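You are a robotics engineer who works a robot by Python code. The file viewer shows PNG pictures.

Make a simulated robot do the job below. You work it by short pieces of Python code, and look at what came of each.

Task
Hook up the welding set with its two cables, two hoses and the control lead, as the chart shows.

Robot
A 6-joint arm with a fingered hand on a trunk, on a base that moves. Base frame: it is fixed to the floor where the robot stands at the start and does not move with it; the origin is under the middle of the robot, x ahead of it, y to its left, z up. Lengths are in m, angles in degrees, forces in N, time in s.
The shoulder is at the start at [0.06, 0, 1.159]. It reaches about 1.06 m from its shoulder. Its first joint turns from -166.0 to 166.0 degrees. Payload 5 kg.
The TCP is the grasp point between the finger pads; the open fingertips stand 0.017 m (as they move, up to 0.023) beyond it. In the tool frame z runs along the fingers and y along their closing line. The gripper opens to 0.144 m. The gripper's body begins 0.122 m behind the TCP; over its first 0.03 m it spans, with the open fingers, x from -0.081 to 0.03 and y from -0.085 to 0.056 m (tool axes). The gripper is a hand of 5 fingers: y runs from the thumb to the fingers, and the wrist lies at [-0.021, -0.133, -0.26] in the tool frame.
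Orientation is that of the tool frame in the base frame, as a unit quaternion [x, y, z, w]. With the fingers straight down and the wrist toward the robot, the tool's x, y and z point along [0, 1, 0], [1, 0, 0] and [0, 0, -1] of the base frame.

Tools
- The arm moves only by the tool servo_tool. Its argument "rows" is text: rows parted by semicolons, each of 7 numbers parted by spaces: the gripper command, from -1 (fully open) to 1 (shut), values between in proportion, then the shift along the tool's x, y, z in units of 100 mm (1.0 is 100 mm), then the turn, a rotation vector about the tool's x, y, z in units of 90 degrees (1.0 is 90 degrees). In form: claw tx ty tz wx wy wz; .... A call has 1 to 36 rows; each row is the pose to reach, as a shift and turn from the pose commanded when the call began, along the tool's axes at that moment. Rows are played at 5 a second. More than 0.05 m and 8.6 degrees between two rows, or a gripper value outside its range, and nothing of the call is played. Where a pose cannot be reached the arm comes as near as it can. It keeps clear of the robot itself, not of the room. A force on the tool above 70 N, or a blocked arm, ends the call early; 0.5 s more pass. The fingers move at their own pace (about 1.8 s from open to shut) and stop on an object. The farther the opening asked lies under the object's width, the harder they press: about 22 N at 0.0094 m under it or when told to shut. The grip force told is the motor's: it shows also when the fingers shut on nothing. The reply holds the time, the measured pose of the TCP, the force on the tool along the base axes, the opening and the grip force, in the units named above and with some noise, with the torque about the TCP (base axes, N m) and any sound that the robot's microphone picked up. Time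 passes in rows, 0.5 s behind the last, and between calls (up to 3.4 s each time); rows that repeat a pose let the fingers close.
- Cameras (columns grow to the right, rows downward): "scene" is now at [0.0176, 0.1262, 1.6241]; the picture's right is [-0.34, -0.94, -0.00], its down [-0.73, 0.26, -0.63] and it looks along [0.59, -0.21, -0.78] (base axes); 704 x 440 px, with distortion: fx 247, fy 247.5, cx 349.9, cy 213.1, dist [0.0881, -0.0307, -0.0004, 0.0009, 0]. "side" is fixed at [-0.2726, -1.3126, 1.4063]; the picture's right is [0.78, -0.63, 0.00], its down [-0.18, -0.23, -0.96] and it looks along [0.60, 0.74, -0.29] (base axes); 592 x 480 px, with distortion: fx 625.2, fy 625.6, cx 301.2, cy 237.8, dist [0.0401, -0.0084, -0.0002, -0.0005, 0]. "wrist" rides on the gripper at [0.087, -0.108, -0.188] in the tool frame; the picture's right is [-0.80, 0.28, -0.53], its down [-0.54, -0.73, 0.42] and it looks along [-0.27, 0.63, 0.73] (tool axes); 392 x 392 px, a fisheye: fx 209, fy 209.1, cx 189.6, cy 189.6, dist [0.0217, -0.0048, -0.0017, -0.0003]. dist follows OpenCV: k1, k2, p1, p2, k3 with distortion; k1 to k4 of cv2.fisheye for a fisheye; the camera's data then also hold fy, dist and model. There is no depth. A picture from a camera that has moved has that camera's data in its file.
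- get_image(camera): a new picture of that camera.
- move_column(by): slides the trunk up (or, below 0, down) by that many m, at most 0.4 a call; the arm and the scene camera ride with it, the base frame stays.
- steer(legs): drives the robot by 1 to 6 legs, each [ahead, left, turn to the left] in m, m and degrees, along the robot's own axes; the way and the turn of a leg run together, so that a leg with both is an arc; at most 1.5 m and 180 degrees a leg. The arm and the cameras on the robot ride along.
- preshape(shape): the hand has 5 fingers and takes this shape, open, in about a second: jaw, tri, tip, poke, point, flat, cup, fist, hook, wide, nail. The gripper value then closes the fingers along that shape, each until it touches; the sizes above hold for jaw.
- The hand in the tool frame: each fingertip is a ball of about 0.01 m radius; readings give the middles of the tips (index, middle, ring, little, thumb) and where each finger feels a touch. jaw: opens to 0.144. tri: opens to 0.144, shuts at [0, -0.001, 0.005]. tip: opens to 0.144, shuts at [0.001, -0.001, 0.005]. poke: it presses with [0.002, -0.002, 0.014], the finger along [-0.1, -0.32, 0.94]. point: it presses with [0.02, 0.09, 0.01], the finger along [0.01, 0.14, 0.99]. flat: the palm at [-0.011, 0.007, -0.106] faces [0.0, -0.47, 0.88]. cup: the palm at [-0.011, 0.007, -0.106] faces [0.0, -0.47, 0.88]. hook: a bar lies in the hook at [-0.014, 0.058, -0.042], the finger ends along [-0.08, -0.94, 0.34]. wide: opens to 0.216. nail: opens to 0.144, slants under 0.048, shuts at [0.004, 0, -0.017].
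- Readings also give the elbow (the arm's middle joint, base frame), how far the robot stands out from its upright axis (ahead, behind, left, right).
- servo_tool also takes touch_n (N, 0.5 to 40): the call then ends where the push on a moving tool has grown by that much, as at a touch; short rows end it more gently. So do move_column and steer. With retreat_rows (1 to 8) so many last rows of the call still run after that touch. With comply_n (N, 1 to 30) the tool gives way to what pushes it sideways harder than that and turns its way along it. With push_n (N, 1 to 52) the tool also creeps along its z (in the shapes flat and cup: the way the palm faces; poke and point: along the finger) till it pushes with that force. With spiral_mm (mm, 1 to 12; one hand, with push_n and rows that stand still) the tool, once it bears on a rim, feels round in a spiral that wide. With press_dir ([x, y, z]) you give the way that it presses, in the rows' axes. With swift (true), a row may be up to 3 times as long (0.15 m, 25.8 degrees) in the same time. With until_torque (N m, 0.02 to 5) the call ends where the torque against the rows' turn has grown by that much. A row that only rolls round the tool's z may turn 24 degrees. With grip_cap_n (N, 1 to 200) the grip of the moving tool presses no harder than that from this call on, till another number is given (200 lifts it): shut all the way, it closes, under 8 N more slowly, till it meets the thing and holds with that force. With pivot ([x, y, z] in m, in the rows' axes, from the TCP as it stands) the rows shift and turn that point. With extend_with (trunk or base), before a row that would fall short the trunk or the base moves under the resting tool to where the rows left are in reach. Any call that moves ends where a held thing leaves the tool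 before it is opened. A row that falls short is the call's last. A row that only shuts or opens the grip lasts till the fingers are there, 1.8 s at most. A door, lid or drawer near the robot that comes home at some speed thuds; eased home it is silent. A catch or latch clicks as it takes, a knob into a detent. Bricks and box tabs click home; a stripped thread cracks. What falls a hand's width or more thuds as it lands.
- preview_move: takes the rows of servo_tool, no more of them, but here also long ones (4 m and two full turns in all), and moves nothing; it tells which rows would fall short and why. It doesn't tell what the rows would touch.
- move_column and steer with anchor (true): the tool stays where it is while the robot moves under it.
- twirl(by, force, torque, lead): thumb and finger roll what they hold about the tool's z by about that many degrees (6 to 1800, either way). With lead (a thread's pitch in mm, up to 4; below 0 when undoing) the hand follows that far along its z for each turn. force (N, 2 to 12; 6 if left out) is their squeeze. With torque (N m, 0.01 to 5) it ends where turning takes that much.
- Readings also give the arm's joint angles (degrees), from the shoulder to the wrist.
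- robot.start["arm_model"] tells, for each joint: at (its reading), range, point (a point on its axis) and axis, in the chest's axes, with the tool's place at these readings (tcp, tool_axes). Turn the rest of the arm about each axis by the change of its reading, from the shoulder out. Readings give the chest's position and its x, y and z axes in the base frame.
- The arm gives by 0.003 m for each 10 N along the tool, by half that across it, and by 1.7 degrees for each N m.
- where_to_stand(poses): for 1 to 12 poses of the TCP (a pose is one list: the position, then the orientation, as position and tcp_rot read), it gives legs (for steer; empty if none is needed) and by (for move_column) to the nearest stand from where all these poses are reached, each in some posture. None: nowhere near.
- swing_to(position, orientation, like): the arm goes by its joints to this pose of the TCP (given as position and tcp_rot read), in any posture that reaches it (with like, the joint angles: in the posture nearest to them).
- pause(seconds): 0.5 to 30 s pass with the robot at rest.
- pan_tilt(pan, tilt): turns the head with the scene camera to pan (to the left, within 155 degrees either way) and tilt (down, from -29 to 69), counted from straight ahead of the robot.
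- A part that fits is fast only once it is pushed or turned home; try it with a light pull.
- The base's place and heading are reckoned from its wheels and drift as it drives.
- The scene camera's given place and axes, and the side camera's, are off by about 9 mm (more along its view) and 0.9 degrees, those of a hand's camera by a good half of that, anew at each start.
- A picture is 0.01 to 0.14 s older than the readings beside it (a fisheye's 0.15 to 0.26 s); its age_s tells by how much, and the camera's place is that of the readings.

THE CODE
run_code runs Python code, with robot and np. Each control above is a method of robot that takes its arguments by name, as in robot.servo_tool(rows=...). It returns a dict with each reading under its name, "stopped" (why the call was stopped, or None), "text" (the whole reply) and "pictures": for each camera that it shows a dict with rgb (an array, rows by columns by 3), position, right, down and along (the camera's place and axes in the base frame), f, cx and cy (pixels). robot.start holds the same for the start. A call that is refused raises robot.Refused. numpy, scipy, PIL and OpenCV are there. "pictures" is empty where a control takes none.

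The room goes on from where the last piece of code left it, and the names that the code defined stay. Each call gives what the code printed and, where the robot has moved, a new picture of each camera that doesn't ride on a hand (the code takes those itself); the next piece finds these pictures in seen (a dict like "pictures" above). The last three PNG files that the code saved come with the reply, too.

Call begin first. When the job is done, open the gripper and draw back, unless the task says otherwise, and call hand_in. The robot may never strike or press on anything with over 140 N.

Request:
begin()

```text
The code runs in /workdir/runs/start0.
clock: 0.0
position: [0.0093, -0.4641, 1.249]
tcp_rot: [0.707, 0.708, 0.0, -0.001]
wrist_force: [0.8, 0.4, 0.1]
torque: [0.01, 0.01, 0.01]
grip_width: 0.1436
grasp_force: 0.2
shape: jaw
fingertips: [[0.0084, 0.0806, 0.0049], [-0.0159, 0.0808, 0.0063], [-0.0394, 0.0838, 0.0], [-0.0607, 0.0795, -0.0254], [-0.0004, -0.0827, 0.0038]]
joint angles: [110.7, 11.0, 0.0, 82.9, -7.9, 123.0, -151.7]
elbow: [0.0217, -0.0984, 1.4969]
trunk travel left (down, up): [-0.568, 0.022]
robot x, y, heading: [0.0006, 0.0007, -0.1]
stands out: [0.319, 0.319, 0.319, 0.553]
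chest position: [-0.0008, -0.0011, 1.1589]
chest axes: [[1.0, 0.0, 0.0007], [0.0, 1.0, 0.0009], [-0.0007, -0.0009, 1.0]]
head pan, tilt: [-19.6, 51.3]
at 0 s; pictures: scene, side
```

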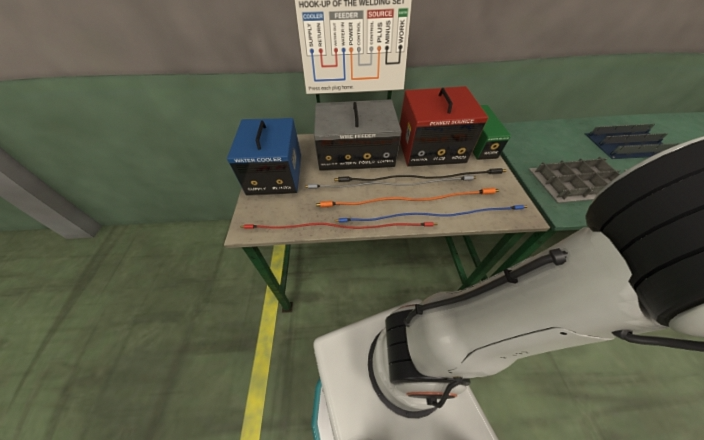

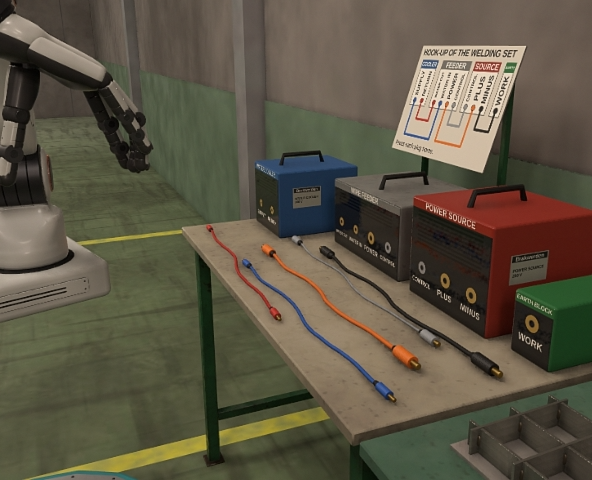

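```python
import json, pprint
from PIL import Image
st=robot.start
for k,v in st.items():
    if k!='pictures': print(k, ':', v)
for c,p in st['pictures'].items():
    print(c,{k:v for k,v in p.items() if k!='rgb'})
def up(rgb,box,s,name):
    im=Image.fromarray(np.asarray(rgb).astype(np.uint8)).crop(box)
    im=im.resize((int(im.width*s),int(im.height*s)),Image.LANCZOS); im.save(name)
up(st['pictures']['scene']['rgb'],(210,0,560,260),4,'a.png')
up(st['pictures']['side']['rgb'],(170,30,592,430),3,'b.png')
print([m for m in dir(robot) if not m.startswith('_')])
```

```text
stopped : None
text : clock: 0.0
position: [0.0093, -0.4641, 1.249]
tcp_rot: [0.707, 0.708, 0.0, -0.001]
wrist_force: [0.8, 0.4, 0.1]
torque: [0.01, 0.01, 0.01]
grip_width: 0.1436
grasp_force: 0.2
shape: jaw
fingertips: [[0.0084, 0.0806, 0.0049], [-0.0159, 0.0808, 0.0063], [-0.0394, 0.0838, 0.0], [-0.0607, 0.0795, -0.0254], [-0.0004, -0.0827, 0.0038]]
joint angles: [110.7, 11.0, 0.0, 82.9, -7.9, 123.0, -151.7]
elbow: [0.0217, -0.0984, 1.4969]
trunk travel left (down, up): [-0.568, 0.022]
robot x, y, heading: [0.0006, 0.0007, -0.1]
stands out: [0.319, 0.319, 0.319, 0.553]
chest position: [-0.0008, -0.0011, 1.1589]
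chest axes: [[1.0, 0.0, 0.0007], [0.0, 1.0, 0.0009], [-0.0007, -0.0009, 1.0]]
head pan, tilt: [-19.6, 51.3]
clock : 0.0
position : [0.0093, -0.4641, 1.249]
tcp_rot : [0.707, 0.708, 0.0, -0.001]
wrist_force : [0.8, 0.4, 0.1]
torque : [0.01, 0.01, 0.01]
grip_width : 0.1436
grasp_force : 0.2
shape : jaw
fingertips : [[0.0084, 0.0806, 0.0049], [-0.0159, 0.0808, 0.0063], [-0.0394, 0.0838, 0.0], [-0.0607, 0.0795, -0.0254], [-0.0004, -0.0827, 0.0038]]
joint angles : [110.7, 11.0, 0.0, 82.9, -7.9, 123.0, -151.7]
elbow : [0.0217, -0.0984, 1.4969]
trunk travel left (down, up) : [-0.568, 0.022]
robot x, y, heading : [0.0006, 0.0007, -0.1]
stands out : [0.319, 0.319, 0.319, 0.553]
chest position : [-0.0008, -0.0011, 1.1589]
chest axes : [[1.0, 0.0, 0.0007], [0.0, 1.0, 0.0009], [-0.0007, -0.0009, 1.0]]
head pan, tilt : [-19.6, 51.3]
arm_model : {'at': [110.71, 10.98, 0.0, 82.93, -7.86, 122.96, -151.71], 'range': [[-164.0, 164.0], [-84.0, 118.0], [0.0, 0.0], [2.0, 147.0], [-164.0, 164.0], [-164.0, 164.0], [-172.0, 172.0]], 'point': [[0.0607, 0.0009, -0.1714], [0.0609, 0.001, 0.0002], [0.0538, -0.0178, 0.1044], [0.0237, -0.0976, 0.3401], [-0.0235, -0.2226, 0.3703], [-0.122, -0.483, 0.3516], [-0.0799, -0.4831, 0.2957]], 'axis': [[-0.0007, -0.0009, -1.0], [0.9354, -0.3536, -0.0004], [0.0, 0.0, 0.0], [0.9354, -0.3536, -0.0004], [-0.3528, -0.9333, -0.0672], [0.6287, -0.7626, -0.1521], [0.6013, -0.0008, -0.799]], 'slides': [False, False, False, False, False, False, False], 'tcp': [0.0112, -0.462, 0.0913], 'tool_axes': [[0.0, 1.0, -0.0009], [1.0, 0.0, -0.0006], [-0.0006, -0.0009, -1.0]]}
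scene {'position': array([0.0176, 0.1262, 1.6241]), 'right': array([-0.3361, -0.9418, -0.0011]), 'down': array([-0.7349,  0.263 , -0.6251]), 'along': array([ 0.589 , -0.2093, -0.7806]), 'f': 247.0, 'cx': 349.9, 'cy': 213.1, 'fy': 247.5, 'dist': array([ 0.0881, -0.0307, -0.0004,  0.0009,  0.    ]), 'model': 'radial', 'age_s': 0.036}
wrist {'position': array([-0.0997, -0.3778,  1.439 ]), 'right': array([ 0.2832, -0.7971,  0.5333]), 'down': array([-0.7261, -0.5415, -0.4237]), 'along': array([ 0.6265, -0.2673, -0.7321]), 'f': 209.0, 'cx': 189.6, 'cy': 189.6, 'fy': 209.1, 'dist': array([ 0.0217, -0.0048, -0.0017, -0.0003]), 'model': 'fisheye', 'age_s': 0.168}
side {'position': array([-0.2726, -1.3126,  1.4063]), 'right': array([ 0.7781, -0.6281,  0.    ]), 'down': array([-0.1833, -0.2271, -0.9565]), 'along': array([ 0.6008,  0.7443, -0.2918]), 'f': 625.2, 'cx': 301.2, 'cy': 237.8, 'fy': 625.6, 'dist': array([ 0.0401, -0.0084, -0.0002, -0.0005,  0.    ]), 'model': 'radial', 'age_s': 0.047}
['Refused', 'start']
at 0 s; pictures: a.png, b.png
```

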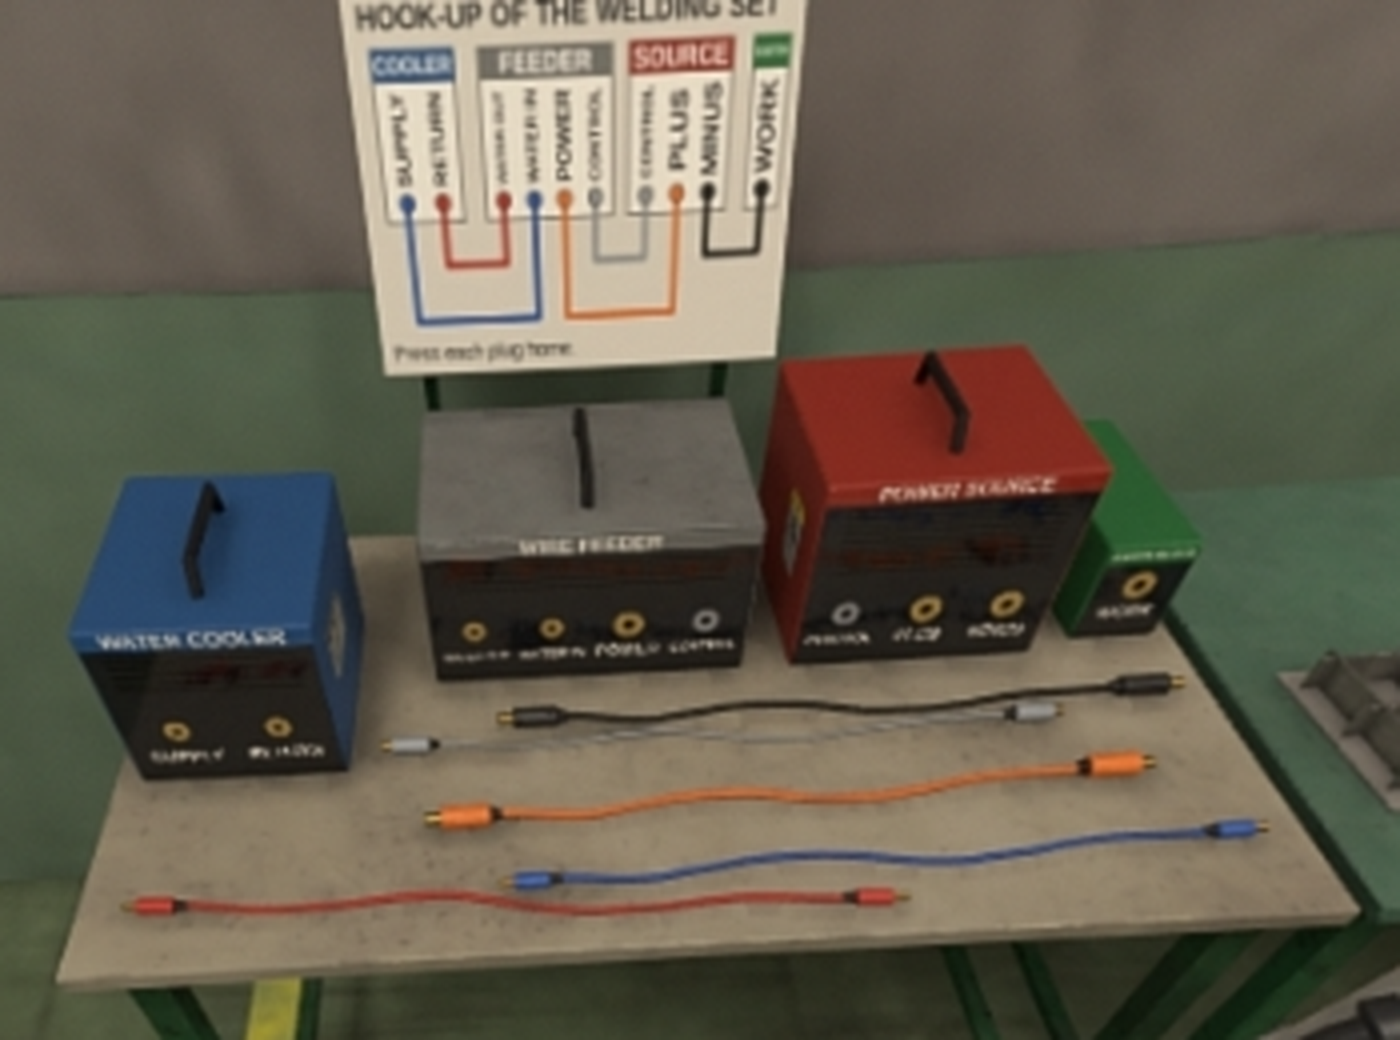

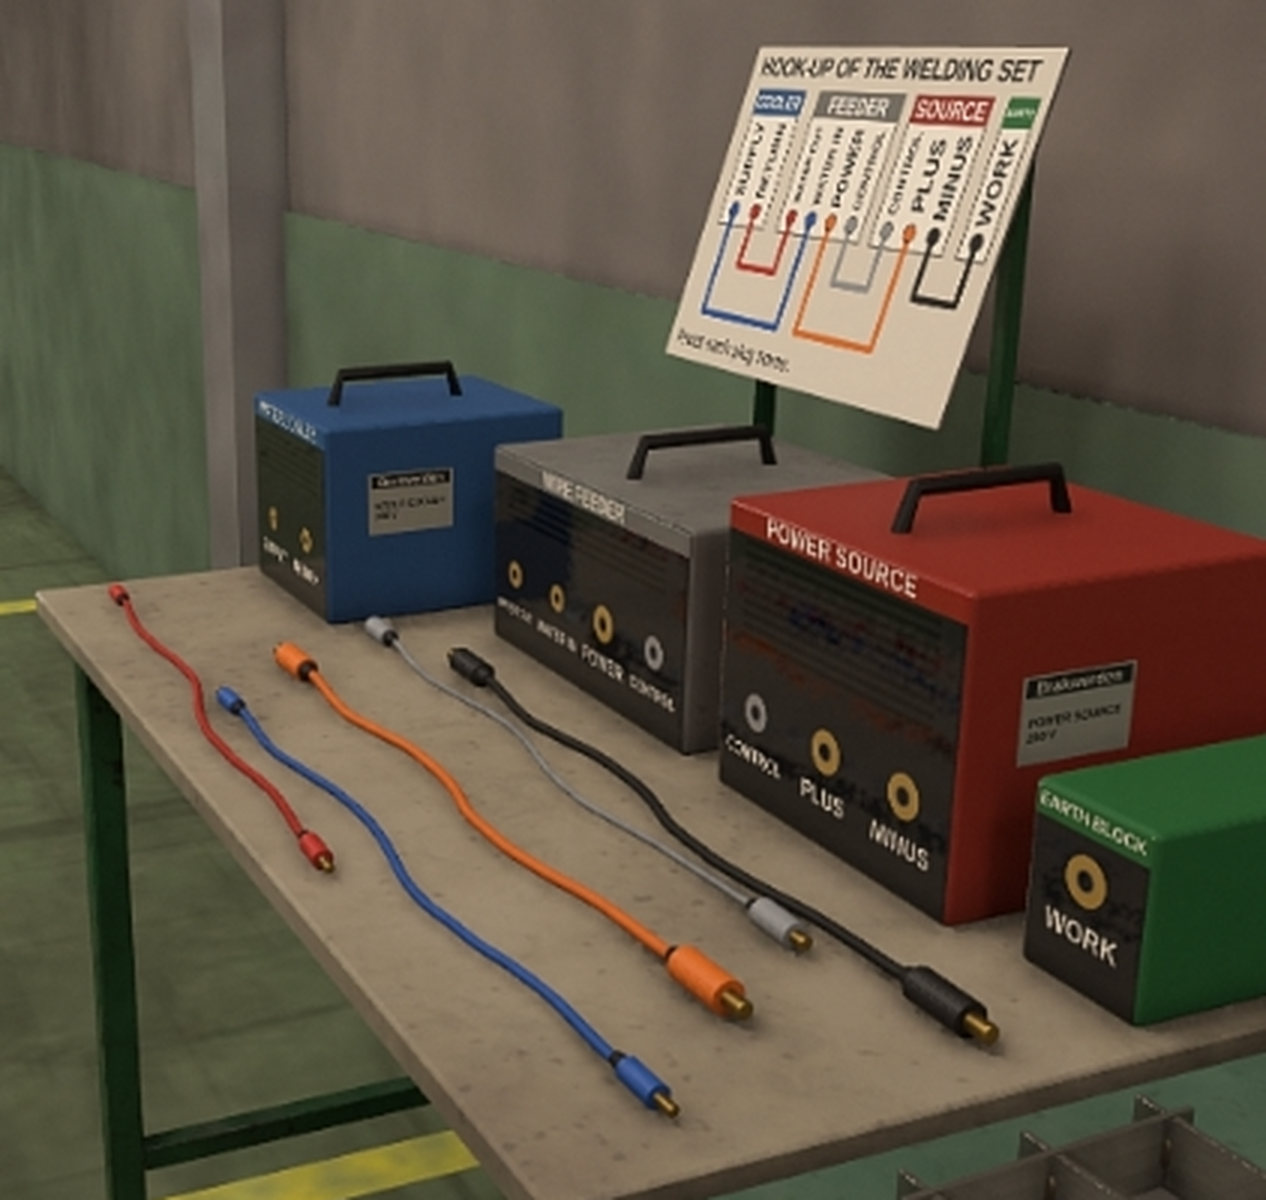

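```python
import cv2
from scipy.spatial.transform import Rotation as R
np.set_printoptions(precision=4,suppress=True,linewidth=160)
def KD(p):
    K=np.array([[p['f'],0,p['cx']],[0,p.get('fy',p['f']),p['cy']],[0,0,1.]]); return K,np.array(p['dist'],float)
def camR(p):
    M=np.stack([p['right'],p['down'],p['along']],1).astype(float)
    u,s,vt=np.linalg.svd(M); return u@vt
def ray(p,uv):
    K,D=KD(p); a=np.array(uv,float).reshape(1,1,2)
    if p['model']=='fisheye':
        x=(uv[0]-K[0,2])/K[0,0]; y=(uv[1]-K[1,2])/K[1,1]; td=np.hypot(x,y); t=td
        for i in range(30):
            t=td/(1+D[0]*t**2+D[1]*t**4+D[2]*t**6+D[3]*t**8)
        d=np.array([np.sin(t)*x/max(td,1e-9),np.sin(t)*y/max(td,1e-9),np.cos(t)])
    else:
        n=cv2.undistortPointsIter(a,K,D,None,None,(cv2.TERM_CRITERIA_COUNT|cv2.TERM_CRITERIA_EPS,100,1e-10)).ravel(); d=np.array([n[0],n[1],1.])
    d=camR(p)@d; return np.array(p['position'],float),d/np.linalg.norm(d)
def proj(p,X):
    K,D=KD(p); X=np.atleast_2d(np.array(X,float)); c=(X-np.array(p['position']))@camR(p)
    if p['model']=='fisheye':
        r=np.hypot(c[:,0],c[:,1]); t=np.arctan2(r,c[:,2]); td=t*(1+D[0]*t**2+D[1]*t**4+D[2]*t**6+D[3]*t**8)
        o=np.stack([K[0,0]*td*c[:,0]/np.maximum(r,1e-9)+K[0,2],K[1,1]*td*c[:,1]/np.maximum(r,1e-9)+K[1,2]],1)
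    else:
        o=cv2.projectPoints(c.reshape(-1,1,3),np.zeros(3),np.zeros(3),K,D)[0].reshape(-1,2)
    return o if len(o)>1 else o[0]
def tri(obs):
    A=np.zeros((3,3));b=np.zeros(3);rs=[ray(p,uv) for p,uv in obs]
    for o,d in rs:
        M=np.eye(3)-np.outer(d,d);A+=M;b+=M@o
    X=np.linalg.solve(A,b)
    return X,[float(np.linalg.norm(np.cross(X-o,d))) for o,d in rs]
def onz(p,uv,z):
    o,d=ray(p,uv); return o+d*(z-o[2])/d[2]
S0=st['pictures']['scene'];D0=st['pictures']['side']
a=lambda x,y:(210+x/4-.5,y/4-.5); b=lambda x,y:(170+x/3-.5,30+y/3-.5)
pts={'supply':((176,731),(273,518)),'return':((278,727),(306,540)),'wout':((475,631),(515,574)),'win':((552,628),(557,598)),'power':((627,624),(603,624)),'fctl':((706,621),(654,652)),
'sctl':((846,613),(756,713)),'plus':((926,608),(825,752)),'minus':((1007,604),(903,797)),'work':((1139,584),(1086,881)),
'tblFL':((57,980),(38,594)),'redL':((155,906),(119,595)),'redR':((877,896),(316,850)),'blueL':((532,880),(229,700)),'blueR':((1238,828),(640,1082)),
'orL':((466,817),(293,660)),'orR':((1117,764),(705,980)),'grL':((411,746),(378,629)),'grR':((1035,712),(773,922)),'bkL':((537,716),(468,666)),'bkR':((1146,684),(942,1002)),
'coolBR':((349,769),(329,622)),'feedBR':((741,665),(686,753)),'srcBL':((790,662),(720,782)),'srcBR':((1030,650),(947,923)),'srcTR':((1110,470),(972,597)),'ebBR':((1156,631),(1138,1024))}
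P0={}
for k,(u,v) in pts.items():
    X,e=tri([(S0,a(*u)),(D0,b(*v))]);P0[k]=X;print(k,X,np.round(e,4))
```

```text
supply [0.815  0.2435 0.9393] [0.0066 0.0066]
return [0.7886 0.1497 0.9388] [0.0064 0.0064]
wout [ 0.8644 -0.0756  0.9393] [0.0057 0.0057]
win [ 0.8415 -0.1561  0.9386] [0.0055 0.0055]
power [ 0.8202 -0.2354  0.9378] [0.0049 0.0049]
fctl [ 0.7952 -0.3182  0.9383] [0.0052 0.0052]
sctl [ 0.7513 -0.4644  0.9384] [0.0031 0.0031]
plus [ 0.727  -0.5477  0.9388] [0.0024 0.0024]
minus [ 0.7022 -0.6314  0.9384] [0.0022 0.0022]
work [ 0.6783 -0.7783  0.9396] [0.001 0.001]
tblFL [0.6158 0.3879 0.8624] [0.0057 0.0057]
redL [0.6604 0.2984 0.8732] [0.0056 0.0056]
redR [ 0.4413 -0.3375  0.8722] [0.0023 0.0023]
blueL [ 0.5687 -0.0394  0.8731] [0.0036 0.0036]
blueR [ 0.3951 -0.6961  0.8742] [0.0001 0.0001]
orL [ 0.6628 -0.0017  0.8792] [0.0049 0.0049]
orR [ 0.5022 -0.6447  0.8781] [0.001 0.001]
grL [0.7807 0.0247 0.8781] [0.0062 0.0062]
grR [ 0.5959 -0.6175  0.8767] [0.0013 0.0013]
bkL [ 0.7746 -0.1147  0.8797] [0.004 0.004]
bkR [ 0.5892 -0.749   0.8789] [0.0003 0.0003]
coolBR [0.7752 0.0937 0.8708] [0.005 0.005]
feedBR [ 0.7857 -0.3666  0.8688] [0.0042 0.0042]
srcBL [ 0.7684 -0.4202  0.8674] [0.0013 0.0013]
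srcBR [ 0.6895 -0.6807  0.8708] [0.0022 0.0022]
srcTR [ 0.6927 -0.6757  1.0868] [0.0012 0.0012]
ebBR [ 0.6647 -0.8271  0.8722] [0.0009 0.0009]
at 0 s; pictures: none, as the robot has not moved
```

```python
AM=st['arm_model']
def fk(q,chest=np.zeros(3),Cax=np.eye(3)):
    Rr=np.eye(3);t=np.zeros(3);pts=[]
    for i in range(7):
        p=np.array(AM['point'][i]);ax=np.array(AM['axis'][i])
        pts.append(Rr@p+t)
        if np.linalg.norm(ax)<.5: continue
        Ri=R.from_rotvec(ax/np.linalg.norm(ax)*np.radians(q[i]-AM['at'][i])).as_matrix()
        t=Rr@(p-Ri@p)+t;Rr=Rr@Ri
    T=Rr@np.array(AM['tcp'])+t; O=Rr@np.array(AM['tool_axes']).T
    return Cax@T+chest,Cax@O,[Cax@p+chest for p in pts]
ang=np.radians(-16.3);U=np.array([np.cos(ang),np.sin(ang),0]);V=np.array([-np.sin(ang),np.cos(ang),0]);Z=np.array([0,0,1.])
TB=np.stack([U,V,Z],1)
for k,X in P0.items(): print(k,X@TB)
def save(p,name,s=2,box=None):
    rgb=p['rgb']; 
    if box is None: box=(0,0,rgb.shape[1],rgb.shape[0])
    up(rgb,box,s,name)
w0=robot.get_image(camera='wrist'); print(w0.keys())
save(w0['pictures']['wrist'],'w0.png')
r=robot.preshape(shape='tri'); print(r['text'])
r=robot.servo_tool(rows='0.7 0 0 0 0 0 0;0.7 0 0 0 0 0 0'); print(r['text'], r['pictures'].keys())
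save(robot.get_image(camera='wrist')['pictures']['wrist'],'w1.png')
save(robot.get_image(camera='side')['pictures']['side'],'s1.png',4,(0,0,220,220))
```

```text
supply [0.7139 0.4625 0.9393]
return [0.7149 0.365  0.9388]
wout [0.8508 0.17   0.9393]
win [0.8515 0.0864 0.9386]
power [0.8533 0.0042 0.9378]
fctl [ 0.8525 -0.0823  0.9383]
sctl [ 0.8514 -0.2349  0.9384]
plus [ 0.8515 -0.3216  0.9388]
minus [ 0.8512 -0.409   0.9384]
work [ 0.8695 -0.5567  0.9396]
tblFL [0.4822 0.5451 0.8624]
redL [0.5501 0.4718 0.8732]
redR [ 0.5183 -0.2001  0.8722]
blueL [0.5569 0.1217 0.8731]
blueR [ 0.5746 -0.5572  0.8742]
orL [0.6366 0.1844 0.8792]
orR [ 0.663  -0.4779  0.8781]
grL [0.7424 0.2429 0.8781]
grR [ 0.7452 -0.4254  0.8767]
bkL [0.7757 0.1073 0.8797]
bkR [ 0.7757 -0.5536  0.8789]
coolBR [0.7177 0.3075 0.8708]
feedBR [ 0.857  -0.1314  0.8688]
srcBL [ 0.8555 -0.1876  0.8674]
srcBR [ 0.8528 -0.4598  0.8708]
srcTR [ 0.8545 -0.4541  1.0868]
ebBR [ 0.8701 -0.6073  0.8722]
dict_keys(['stopped', 'text', 'taken', 'pictures'])
clock: 0.9
position: [0.0093, -0.464, 1.249]
tcp_rot: [0.707, 0.707, 0.001, -0.001]
wrist_force: [0.0, 0.1, 0.6]
torque: [-0.01, 0.01, 0.02]
grip_width: 0.1423
grasp_force: 0.0
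shape: tri
fingertips: [[0.0117, 0.0807, 0.0051], [-0.013, 0.0817, 0.0064], [-0.0363, -0.01, -0.0764], [-0.052, -0.0137, -0.0804], [-0.0004, -0.0827, 0.0038]]
joint angles: [110.7, 11.0, 0.0, 83.0, -7.8, 122.9, -151.7]
elbow: [0.0217, -0.0984, 1.4969]
trunk travel left (down, up): [-0.568, 0.022]
robot x, y, heading: [0.0006, 0.0007, -0.1]
stands out: [0.319, 0.319, 0.319, 0.553]
chest position: [-0.0008, -0.0011, 1.1589]
chest axes: [[1.0, 0.0, 0.0008], [0.0, 1.0, 0.0009], [-0.0008, -0.0009, 1.0]]
head pan, tilt: [-19.6, 51.3]
clock: 4.5
position: [0.0103, -0.4642, 1.2495]
tcp_rot: [0.707, 0.708, 0.001, -0.001]
wrist_force: [-0.2, 0.5, 0.1]
mean force: [-0.13, -0.08, -0.11]
torque: [-0.01, 0.0, 0.01]
grip_width: 0.023
grasp_force: 0.1
shape: tri
fingertips: [[0.0118, 0.0208, 0.0044], [-0.0131, 0.0193, 0.0042], [-0.0359, -0.0097, -0.0793], [-0.0518, -0.0107, -0.0883], [-0.0004, -0.0223, 0.004]]
joint angles: [110.6, 10.8, 0.0, 83.1, -7.8, 123.0, -151.6]
elbow: [0.0222, -0.0992, 1.5011]
joints allow a turn about the tool's z of: [230.0, -10.0]
trunk travel left (down, up): [-0.568, 0.022]
robot x, y, heading: [0.0006, 0.0007, -0.1]
stands out: [0.319, 0.319, 0.319, 0.552]
chest position: [-0.0008, -0.0011, 1.1589]
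chest axes: [[1.0, 0.0, 0.0008], [0.0, 1.0, 0.0009], [-0.0008, -0.0009, 1.0]]
head pan, tilt: [-19.6, 51.3] dict_keys([])
at 5 s; pictures: scene, side, w0.png, w1.png, s1.png
```

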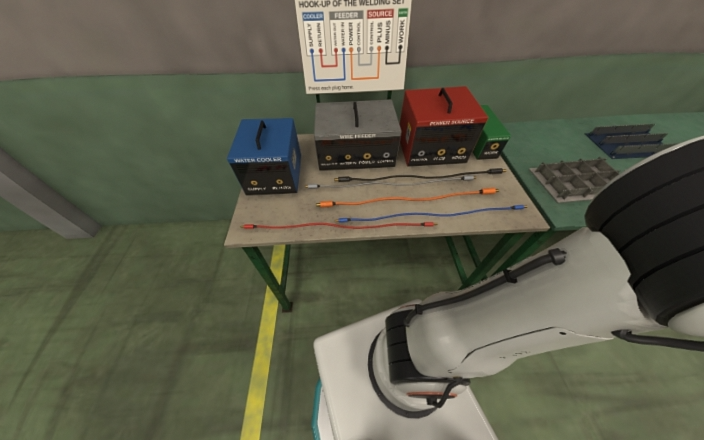

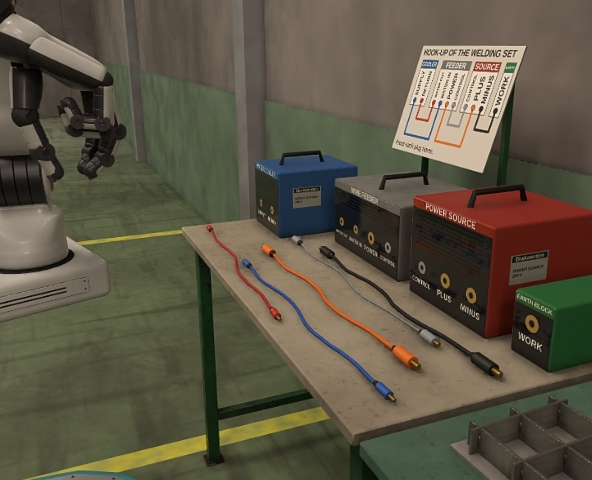

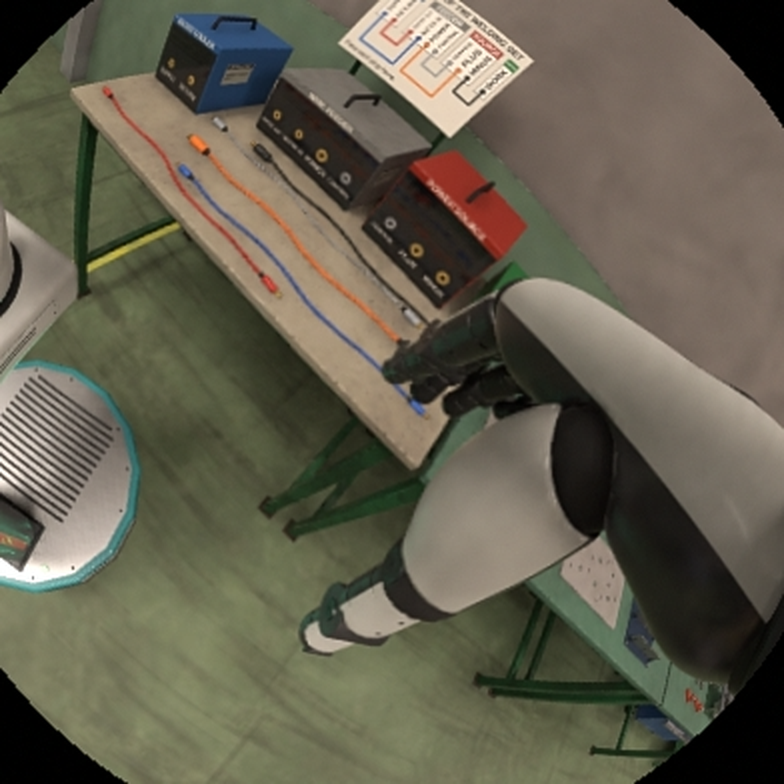

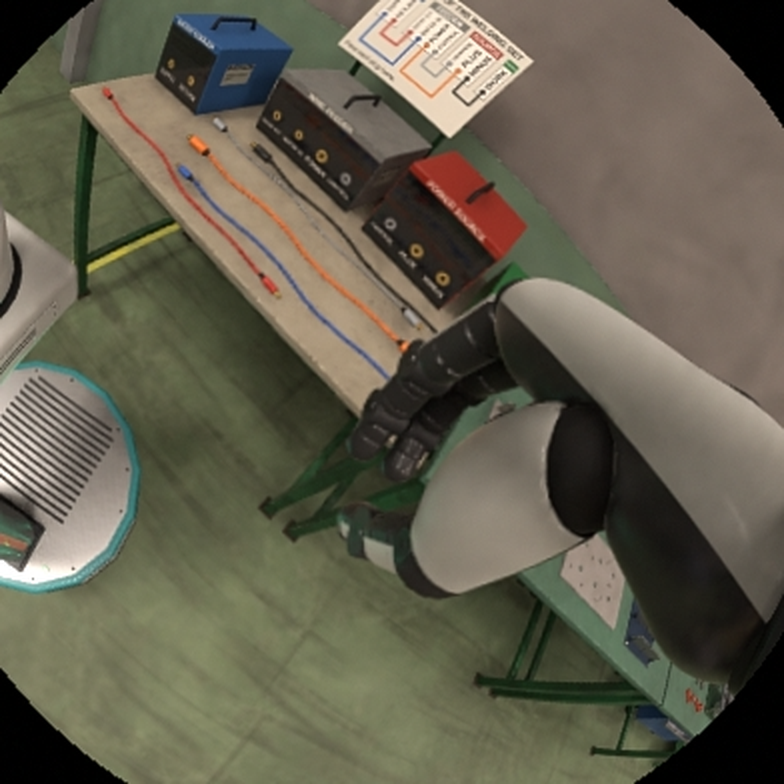

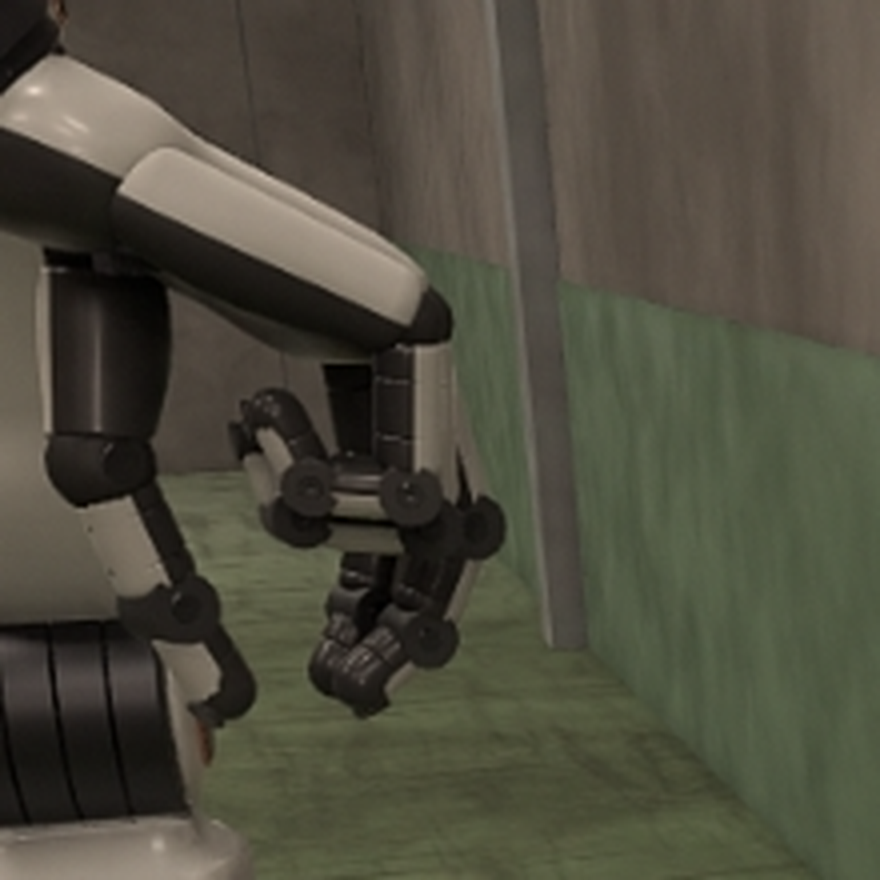

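```python
from scipy.optimize import least_squares
def ori(psi,th=15,roll=0):
    p=np.radians(psi);t=np.radians(th);d=np.cos(p)*U+np.sin(p)*V
    x=np.cos(t)*d+np.sin(t)*Z;z=np.sin(t)*d-np.cos(t)*Z
    return R.from_rotvec(d*np.radians(roll)).as_matrix()@np.stack([x,np.cross(z,x),z],1)
W=lambda u,v,z:u*U+v*V+z*Z
lo=np.array([r_[0] for r_ in AM['range']]);hi=np.array([r_[1] for r_ in AM['range']]);act=[0,1,3,4,5,6]
def ik(pos,O,chest,Cax,q0):
    def f(x):
        q=np.zeros(7);q[act]=x;T,OO,_=fk(q,chest,Cax)
        return np.r_[T-pos,0.2*R.from_matrix(OO@O.T).as_rotvec()]
    s=least_squares(f,np.clip(np.array(q0,float)[act],lo[act]+.1,hi[act]-.1),bounds=(lo[act],hi[act]));q=np.zeros(7);q[act]=s.x
    return q,np.linalg.norm(s.fun)
rng=np.random.default_rng(0)
def iks(pos,O,chest,Cax,n=14):
    out=[]
    for i in range(n):
        q0=np.array([0,30,0,80,rng.uniform(-160,160),rng.uniform(-150,150),rng.uniform(-170,170)])
        q,e=ik(pos,O,chest,Cax,q0)
        if e<1e-3 and not any(np.abs(q-o).max()<2 for o in out): out.append(q)
    return out
for name,pos,psi in [('ins',W(.825,-.0,.939),0),('L',W(.7,.1,.88),90),('R',W(.66,-.1,.88),-90)]:
  for vb in [-.3,0,.3]:
    print(name,vb,[np.round(q).tolist() for q in iks(pos,ori(psi),W(.12,vb,1.159),TB)])
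```

```text
ins -0.3 [[-38.0, 56.0, 0.0, 59.0, -68.0, 98.0, 114.0]]
ins 0 [[-13.0, 35.0, 0.0, 96.0, 149.0, -66.0, -22.0], [-13.0, 35.0, 0.0, 96.0, -67.0, 66.0, 122.0]]
ins 0.3 [[17.0, 37.0, 0.0, 94.0, -68.0, 45.0, 108.0], [17.0, 37.0, 0.0, 94.0, 136.0, -45.0, -48.0]]
L -0.3 [[-39.0, 33.0, 0.0, 112.0, 85.0, -15.0, -38.0], [-39.0, 33.0, 0.0, 112.0, -103.0, 15.0, 135.0]]
L 0 [[-2.0, 21.0, 0.0, 132.0, 131.0, 18.0, -131.0], [-2.0, 21.0, 0.0, 132.0, -40.0, -18.0, 58.0]]
L 0.3 [[37.0, 31.0, 0.0, 114.0, 65.0, 38.0, -106.0], [37.0, 31.0, 0.0, 114.0, -95.0, -38.0, 93.0]]
R -0.3 [[-25.0, 56.0, 0.0, 68.0, -35.0, 117.0, 170.0], [-25.0, 56.0, 0.0, 68.0, -137.0, -117.0, 68.0]]
R 0 [[1.0, 46.0, 0.0, 86.0, -45.0, 103.0, 157.0], [1.0, 46.0, 0.0, 86.0, -160.0, -103.0, 41.0]]
R 0.3 [[27.0, 58.0, 0.0, 64.0, -61.0, 106.0, 133.0]]
at 5 s; pictures: none, as the robot has not moved
```

```python
for zc in [1.0,0.9]:
 for name,pos,psi in [('ins',W(.825,-.0,.939),0),('L',W(.7,.1,.88),90),('R',W(.66,-.1,.88),-90)]:
  for vb in [-.3,0,.3]:
    print(zc,name,vb,[np.round(q).tolist() for q in iks(pos,ori(psi),W(.10,vb,zc),TB,10) if q[5]>0])
r=robot.steer(legs=[[0,0,-16.2],[0.10,0,0]]); print(r['text'])
r=robot.pan_tilt(pan=0,tilt=42); print(r['text'])
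```

```text
1.0 ins -0.3 [[-37.0, 54.0, 0.0, 41.0, -79.0, 121.0, 89.0]]
1.0 ins 0 [[-13.0, 27.0, 0.0, 84.0, -66.0, 83.0, 100.0]]
1.0 ins 0.3 [[16.0, 28.0, 0.0, 82.0, -58.0, 61.0, 84.0]]
1.0 L -0.3 [[-37.0, 18.0, 0.0, 106.0, -40.0, 25.0, 64.0]]
1.0 L 0 [[-2.0, 3.0, 0.0, 125.0, 35.0, 20.0, -34.0]]
1.0 L 0.3 [[35.0, 17.0, 0.0, 108.0, 38.0, 49.0, -78.0]]
1.0 R -0.3 [[-24.0, 48.0, 0.0, 58.0, -56.0, 148.0, 150.0]]
1.0 R 0 [[1.0, 37.0, 0.0, 78.0, -59.0, 129.0, 139.0]]
1.0 R 0.3 [[26.0, 51.0, 0.0, 54.0, -75.0, 130.0, 112.0]]
0.9 ins -0.3 []
0.9 ins 0 [[-13.0, 24.0, 0.0, 75.0, -69.0, 95.0, 86.0]]
0.9 ins 0.3 [[16.0, 26.0, 0.0, 72.0, -56.0, 73.0, 70.0]]
0.9 L -0.3 [[-37.0, 12.0, 0.0, 99.0, -32.0, 38.0, 47.0]]
0.9 L 0 [[-2.0, -4.0, 0.0, 118.0, 14.0, 35.0, -18.0]]
0.9 L 0.3 [[35.0, 10.0, 0.0, 101.0, 26.0, 60.0, -69.0]]
0.9 R -0.3 []
0.9 R 0 [[1.0, 33.0, 0.0, 70.0, -78.0, 152.0, 118.0]]
0.9 R 0.3 [[26.0, 49.0, 0.0, 42.0, -95.0, 154.0, 87.0]]
clock: 6.7
position: [-0.0287, -0.4748, 1.2506]
tcp_rot: [0.803, 0.596, 0.001, 0.0]
wrist_force: [-0.1, 0.4, 0.4]
torque: [-0.01, -0.06, 0.01]
grip_width: 0.023
grasp_force: 0.1
shape: tri
fingertips: [[0.0118, 0.0208, 0.0044], [-0.0131, 0.0193, 0.0042], [-0.0359, -0.0097, -0.0793], [-0.0518, -0.0107, -0.0883], [-0.0004, -0.0223, 0.004]]
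joint angles: [110.7, 10.8, 0.0, 83.1, -7.9, 123.0, -151.7]
elbow: [0.0906, -0.1306, 1.4999]
trunk travel left (down, up): [-0.568, 0.022]
robot x, y, heading: [0.0946, -0.0301, -17.0]
stands out: [0.319, 0.319, 0.319, 0.552]
chest position: [0.0943, -0.0302, 1.1595]
chest axes: [[0.9573, -0.289, 0.0015], [0.289, 0.9573, 0.0009], [-0.0017, -0.0004, 1.0]]
head pan, tilt: [-19.6, 51.3]
clock: 8.0
position: [-0.0269, -0.4759, 1.2495]
tcp_rot: [0.803, 0.596, 0.001, 0.0]
wrist_force: [0.4, -0.6, -0.2]
torque: [-0.01, 0.0, 0.01]
grip_width: 0.023
grasp_force: 0.1
shape: tri
fingertips: [[0.0118, 0.0208, 0.0044], [-0.0131, 0.0193, 0.0042], [-0.0359, -0.0097, -0.0793], [-0.0518, -0.0107, -0.0883], [-0.0004, -0.0223, 0.004]]
joint angles: [110.7, 10.8, 0.0, 83.1, -7.9, 123.1, -151.7]
elbow: [0.0906, -0.1306, 1.4999]
trunk travel left (down, up): [-0.568, 0.022]
robot x, y, heading: [0.095, -0.0302, -17.0]
stands out: [0.319, 0.319, 0.319, 0.552]
chest position: [0.0962, -0.03, 1.1597]
chest axes: [[0.9573, -0.289, 0.0008], [0.289, 0.9573, 0.0009], [-0.001, -0.0006, 1.0]]
head pan, tilt: [0.0, 42.1]
at 8 s; pictures: scene, side
```

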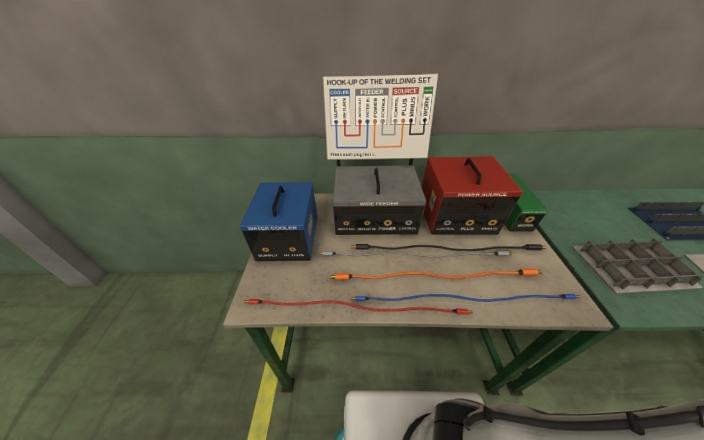

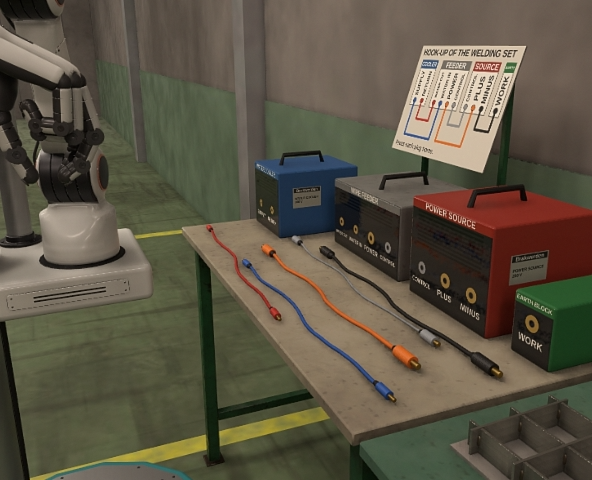

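```python
LAST=r
def upd(r):
    global LAST
    if 'position' in r: LAST=r
    return r
def cur(r=None):
    r=r or LAST
    return np.array(r['position'],float),R.from_quat(r['tcp_rot']).as_matrix()
def chest(r=None):
    r=r or LAST
    return np.array(r['chest position'],float),np.array(r['chest axes'],float).T
def brief(r=None):
    r=r or LAST
    p,O=cur(r); x=O[:,0]@TB
    print('t',r['clock'],'uvz',p@TB,'psi %.1f th %.1f roll %.1f'%(np.degrees(np.arctan2(x[1],x[0])),np.degrees(np.arcsin(x[2])),np.degrees(np.arcsin(-O[2,1]))),'F',np.round(np.array(r.get('mean force',r['wrist_force']))@TB,1),'T',np.round(np.array(r['torque'])@TB,2),'w',r['grip_width'],'gf',r['grasp_force'],'q',r['joint angles'],'stop',r['stopped'])
    known=('clock','position','tcp_rot','wrist_force','mean force','torque','grip_width','grasp_force','shape','fingertips','joint angles','elbow','trunk travel','robot x','stands out','chest','head pan','joints allow')
    for l in r['text'].split('\n'):
        if not l.startswith(known): print('   >>',l)
S1=seen['scene']
T,O,_=fk(LAST['joint angles'],*chest());print(T,cur()[0])
tp=W(.52,-.2,1.28);tO=ori(30)
qs=iks(tp,tO,*chest());print(np.round(qs))
q=[q for q in qs if q[5]>0][0]
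r=upd(robot.swing_to(position=tp.tolist(),orientation=R.from_matrix(tO).as_quat().tolist(),like=q.tolist()));brief()
```

```text
[-0.0256 -0.4745  1.2512] [-0.0269 -0.4759  1.2495]
[[ 30. -33.   0. 122. -25.  61.  21.]]
Traceback (most recent call last):
  File "code6", line 25, in <module>
    r=upd(robot.swing_to(position=tp.tolist(),orientation=R.from_matrix(tO).as_quat().tolist(),like=q.tolist()));brief()
          ~~~~~~~~~~~~~~^^^^^^^^^^^^^^^^^^^^^^^^^^^^^^^^^^^^^^^^^^^^^^^^^^^^^^^^^^^^^^^^^^^^^^^^^^^^^^^^^^^^^^^
Refused: it found no way there; nothing moved
at 8 s; pictures: scene, side
```

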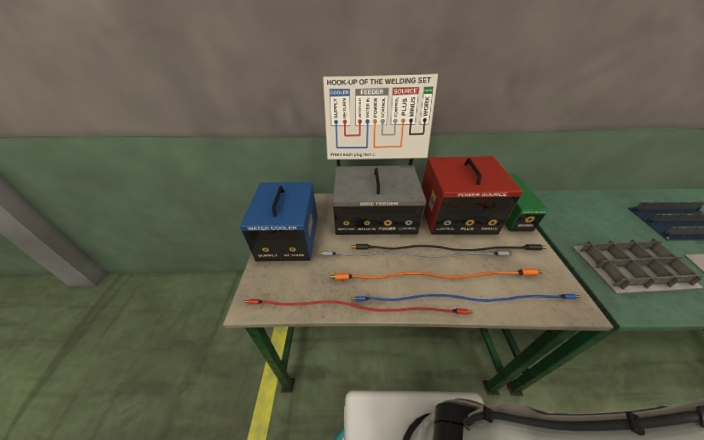

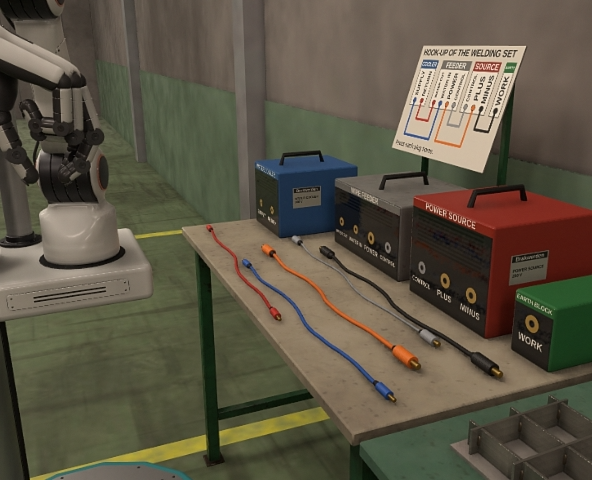

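```python
from scipy.spatial.transform import Slerp
CLAW=0.7
def mkrows(poses,claws,base=None):
    p0,O0=base or cur()
    out=[]
    for (p,O),c in zip(poses,claws):
        d=O0.T@(p-p0)*10; w=R.from_matrix(O0.T@O).as_rotvec()/(np.pi/2)
        out.append('%.4f %.5f %.5f %.5f %.5f %.5f %.5f'%(c,*d,*w))
    return ';'.join(out)
def interp(a,b,ds=.03,da=6.5):
    (p0,O0),(p1,O1)=a,b
    rv=R.from_matrix(O0.T@O1).as_rotvec()
    n=max(1,int(np.ceil(max(np.linalg.norm(p1-p0)/ds,np.degrees(np.linalg.norm(rv))/da))))
    return [(p0+(p1-p0)*k/n,O0@R.from_rotvec(rv*k/n).as_matrix()) for k in range(1,n+1)]
def path(wps,ds=.03,da=6.5,start=None):
    a=start or cur();out=[]
    for b in wps: out+=interp(a,b,ds,da);a=b
    return out
def simq(poses,q=None,ch=None,show=True):
    q=np.array(LAST['joint angles'] if q is None else q,float);ch=ch or chest();Q=[];E=[]
    for p,O in poses:
        q,e=ik(p,O,*ch,q);Q.append(q);E.append(e)
    Q=np.array(Q)
    if show: print('sim n',len(Q),'maxerr %.4f'%max(E),'min',np.round(Q.min(0)),'max',np.round(Q.max(0)),'maxstep',np.round(np.abs(np.diff(Q,axis=0)).max(),1) if len(Q)>1 else 0,'end',np.round(Q[-1]))
    return Q,E
def play(poses,claw=None,**kw):
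    global CLAW
    if claw is not None: CLAW=claw
    for i in range(0,len(poses),36):
        ch=poses[i:i+36]
        r=upd(robot.servo_tool(rows=mkrows(ch,[CLAW]*len(ch)),**kw))
        if r['stopped']: break
    return r
tp=W(.58,-.25,1.22);tO=ori(20)
q1=[q for q in iks(tp,tO,*chest()) if q[5]>0][0];q0=np.array(LAST['joint angles']);print(q1)
wp=[fk(q0+(q1-q0)*s,*chest())[:2] for s in np.linspace(0,1,11)[1:]]
for p,O in wp: print(p@TB,O[:,2]@TB)
ps=path(wp);simq(ps)
print(robot.preview_move(rows=mkrows(wp,[.7]*10))['text'])
```

```text
[ 27.3969 -19.6089   0.     120.6888 -34.6253  50.9762  44.5082]
[ 0.1513 -0.4463  1.2389] [-0.1273  0.1367 -0.9824]
[ 0.1929 -0.4304  1.2295] [-0.234   0.2294 -0.9448]
[ 0.2346 -0.4152  1.2217] [-0.3077  0.2838 -0.9082]
[ 0.2775 -0.4007  1.2146] [-0.344   0.3045 -0.8882]
[ 0.3225 -0.3862  1.2083] [-0.3421  0.2958 -0.8919]
[ 0.3702 -0.3705  1.2034] [-0.3014  0.2615 -0.9169]
[ 0.4209 -0.3518  1.2011] [-0.2205  0.2089 -0.9527]
[ 0.4741 -0.3273  1.2026] [-0.0989  0.1503 -0.9837]
[ 0.5281 -0.2942  1.2088] [ 0.0597  0.1036 -0.9928]
[ 0.58 -0.25  1.22] [ 0.2432  0.0885 -0.9659]
sim n 22 maxerr 0.0000 min [  27.  -20.    0.   85.  -35.   51. -142.] max [107.   9.   0. 121.  -9. 119.  45.] maxstep 10.2 end [ 27. -20.   0. 121. -35.  51.  45.]
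every row is in reach
fingertips at the last pose, as now bent (base frame): [[0.501, -0.422, 1.218], [0.476, -0.423, 1.212], [0.431, -0.396, 1.287], [0.413, -0.396, 1.292], [0.486, -0.38, 1.216]]
at 8 s; pictures: scene, side
```

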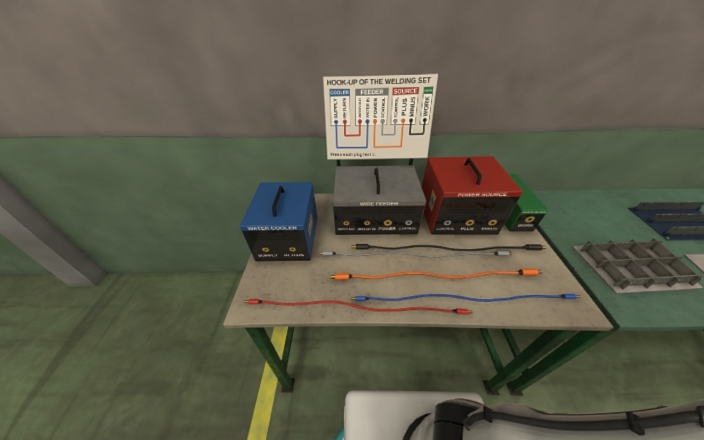

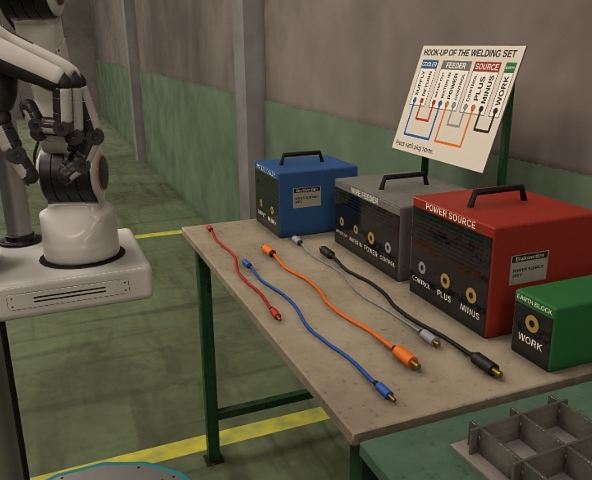

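```python
r=play(ps);brief()
r=upd(robot.move_column(by=-0.17));brief();print(r['text'])
def pic(c='wrist'):
    return robot.get_image(camera=c)['pictures'][c]
w=pic();save(w,'w0.png')
```

```text
t 13.6 uvz [ 0.5776 -0.253   1.2194] psi 20.0 th 15.0 roll 0.2 F [-0.1  0.9 -0.4] T [0.02 0.02 0.02] w 0.023 gf 0.1 q [28.2, -19.7, 0.0, 120.6, -33.7, 50.9, 43.4] stop None
t 16.2 uvz [ 0.5794 -0.2536  1.0484] psi 19.9 th 15.1 roll 0.2 F [0.  0.  0.5] T [0.01 0.   0.02] w 0.023 gf 0.1 q [28.0, -19.7, 0.0, 120.7, -33.9, 50.9, 43.6] stop None
clock: 16.2
position: [0.4849, -0.406, 1.0484]
tcp_rot: [0.991, 0.031, 0.131, -0.006]
wrist_force: [0.0, 0.0, 0.5]
torque: [0.01, 0.0, 0.02]
grip_width: 0.023
grasp_force: 0.1
shape: tri
fingertips: [[0.0118, 0.0208, 0.0044], [-0.0131, 0.0193, 0.0042], [-0.0359, -0.0097, -0.0793], [-0.0518, -0.0107, -0.0883], [-0.0004, -0.0223, 0.004]]
joint angles: [28.0, -19.7, 0.0, 120.7, -33.9, 50.9, 43.6]
elbow: [0.0948, 0.0076, 1.3365]
trunk travel left (down, up): [-0.398, 0.192]
robot x, y, heading: [0.0949, -0.0302, -17.0]
stands out: [0.517, 0.319, 0.319, 0.332]
chest position: [0.0978, -0.0292, 0.9898]
chest axes: [[0.9573, -0.289, -0.0002], [0.289, 0.9573, 0.0], [0.0002, 0.0, 1.0]]
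head pan, tilt: [0.0, 42.1]
at 16 s; pictures: scene, side, w0.png
```

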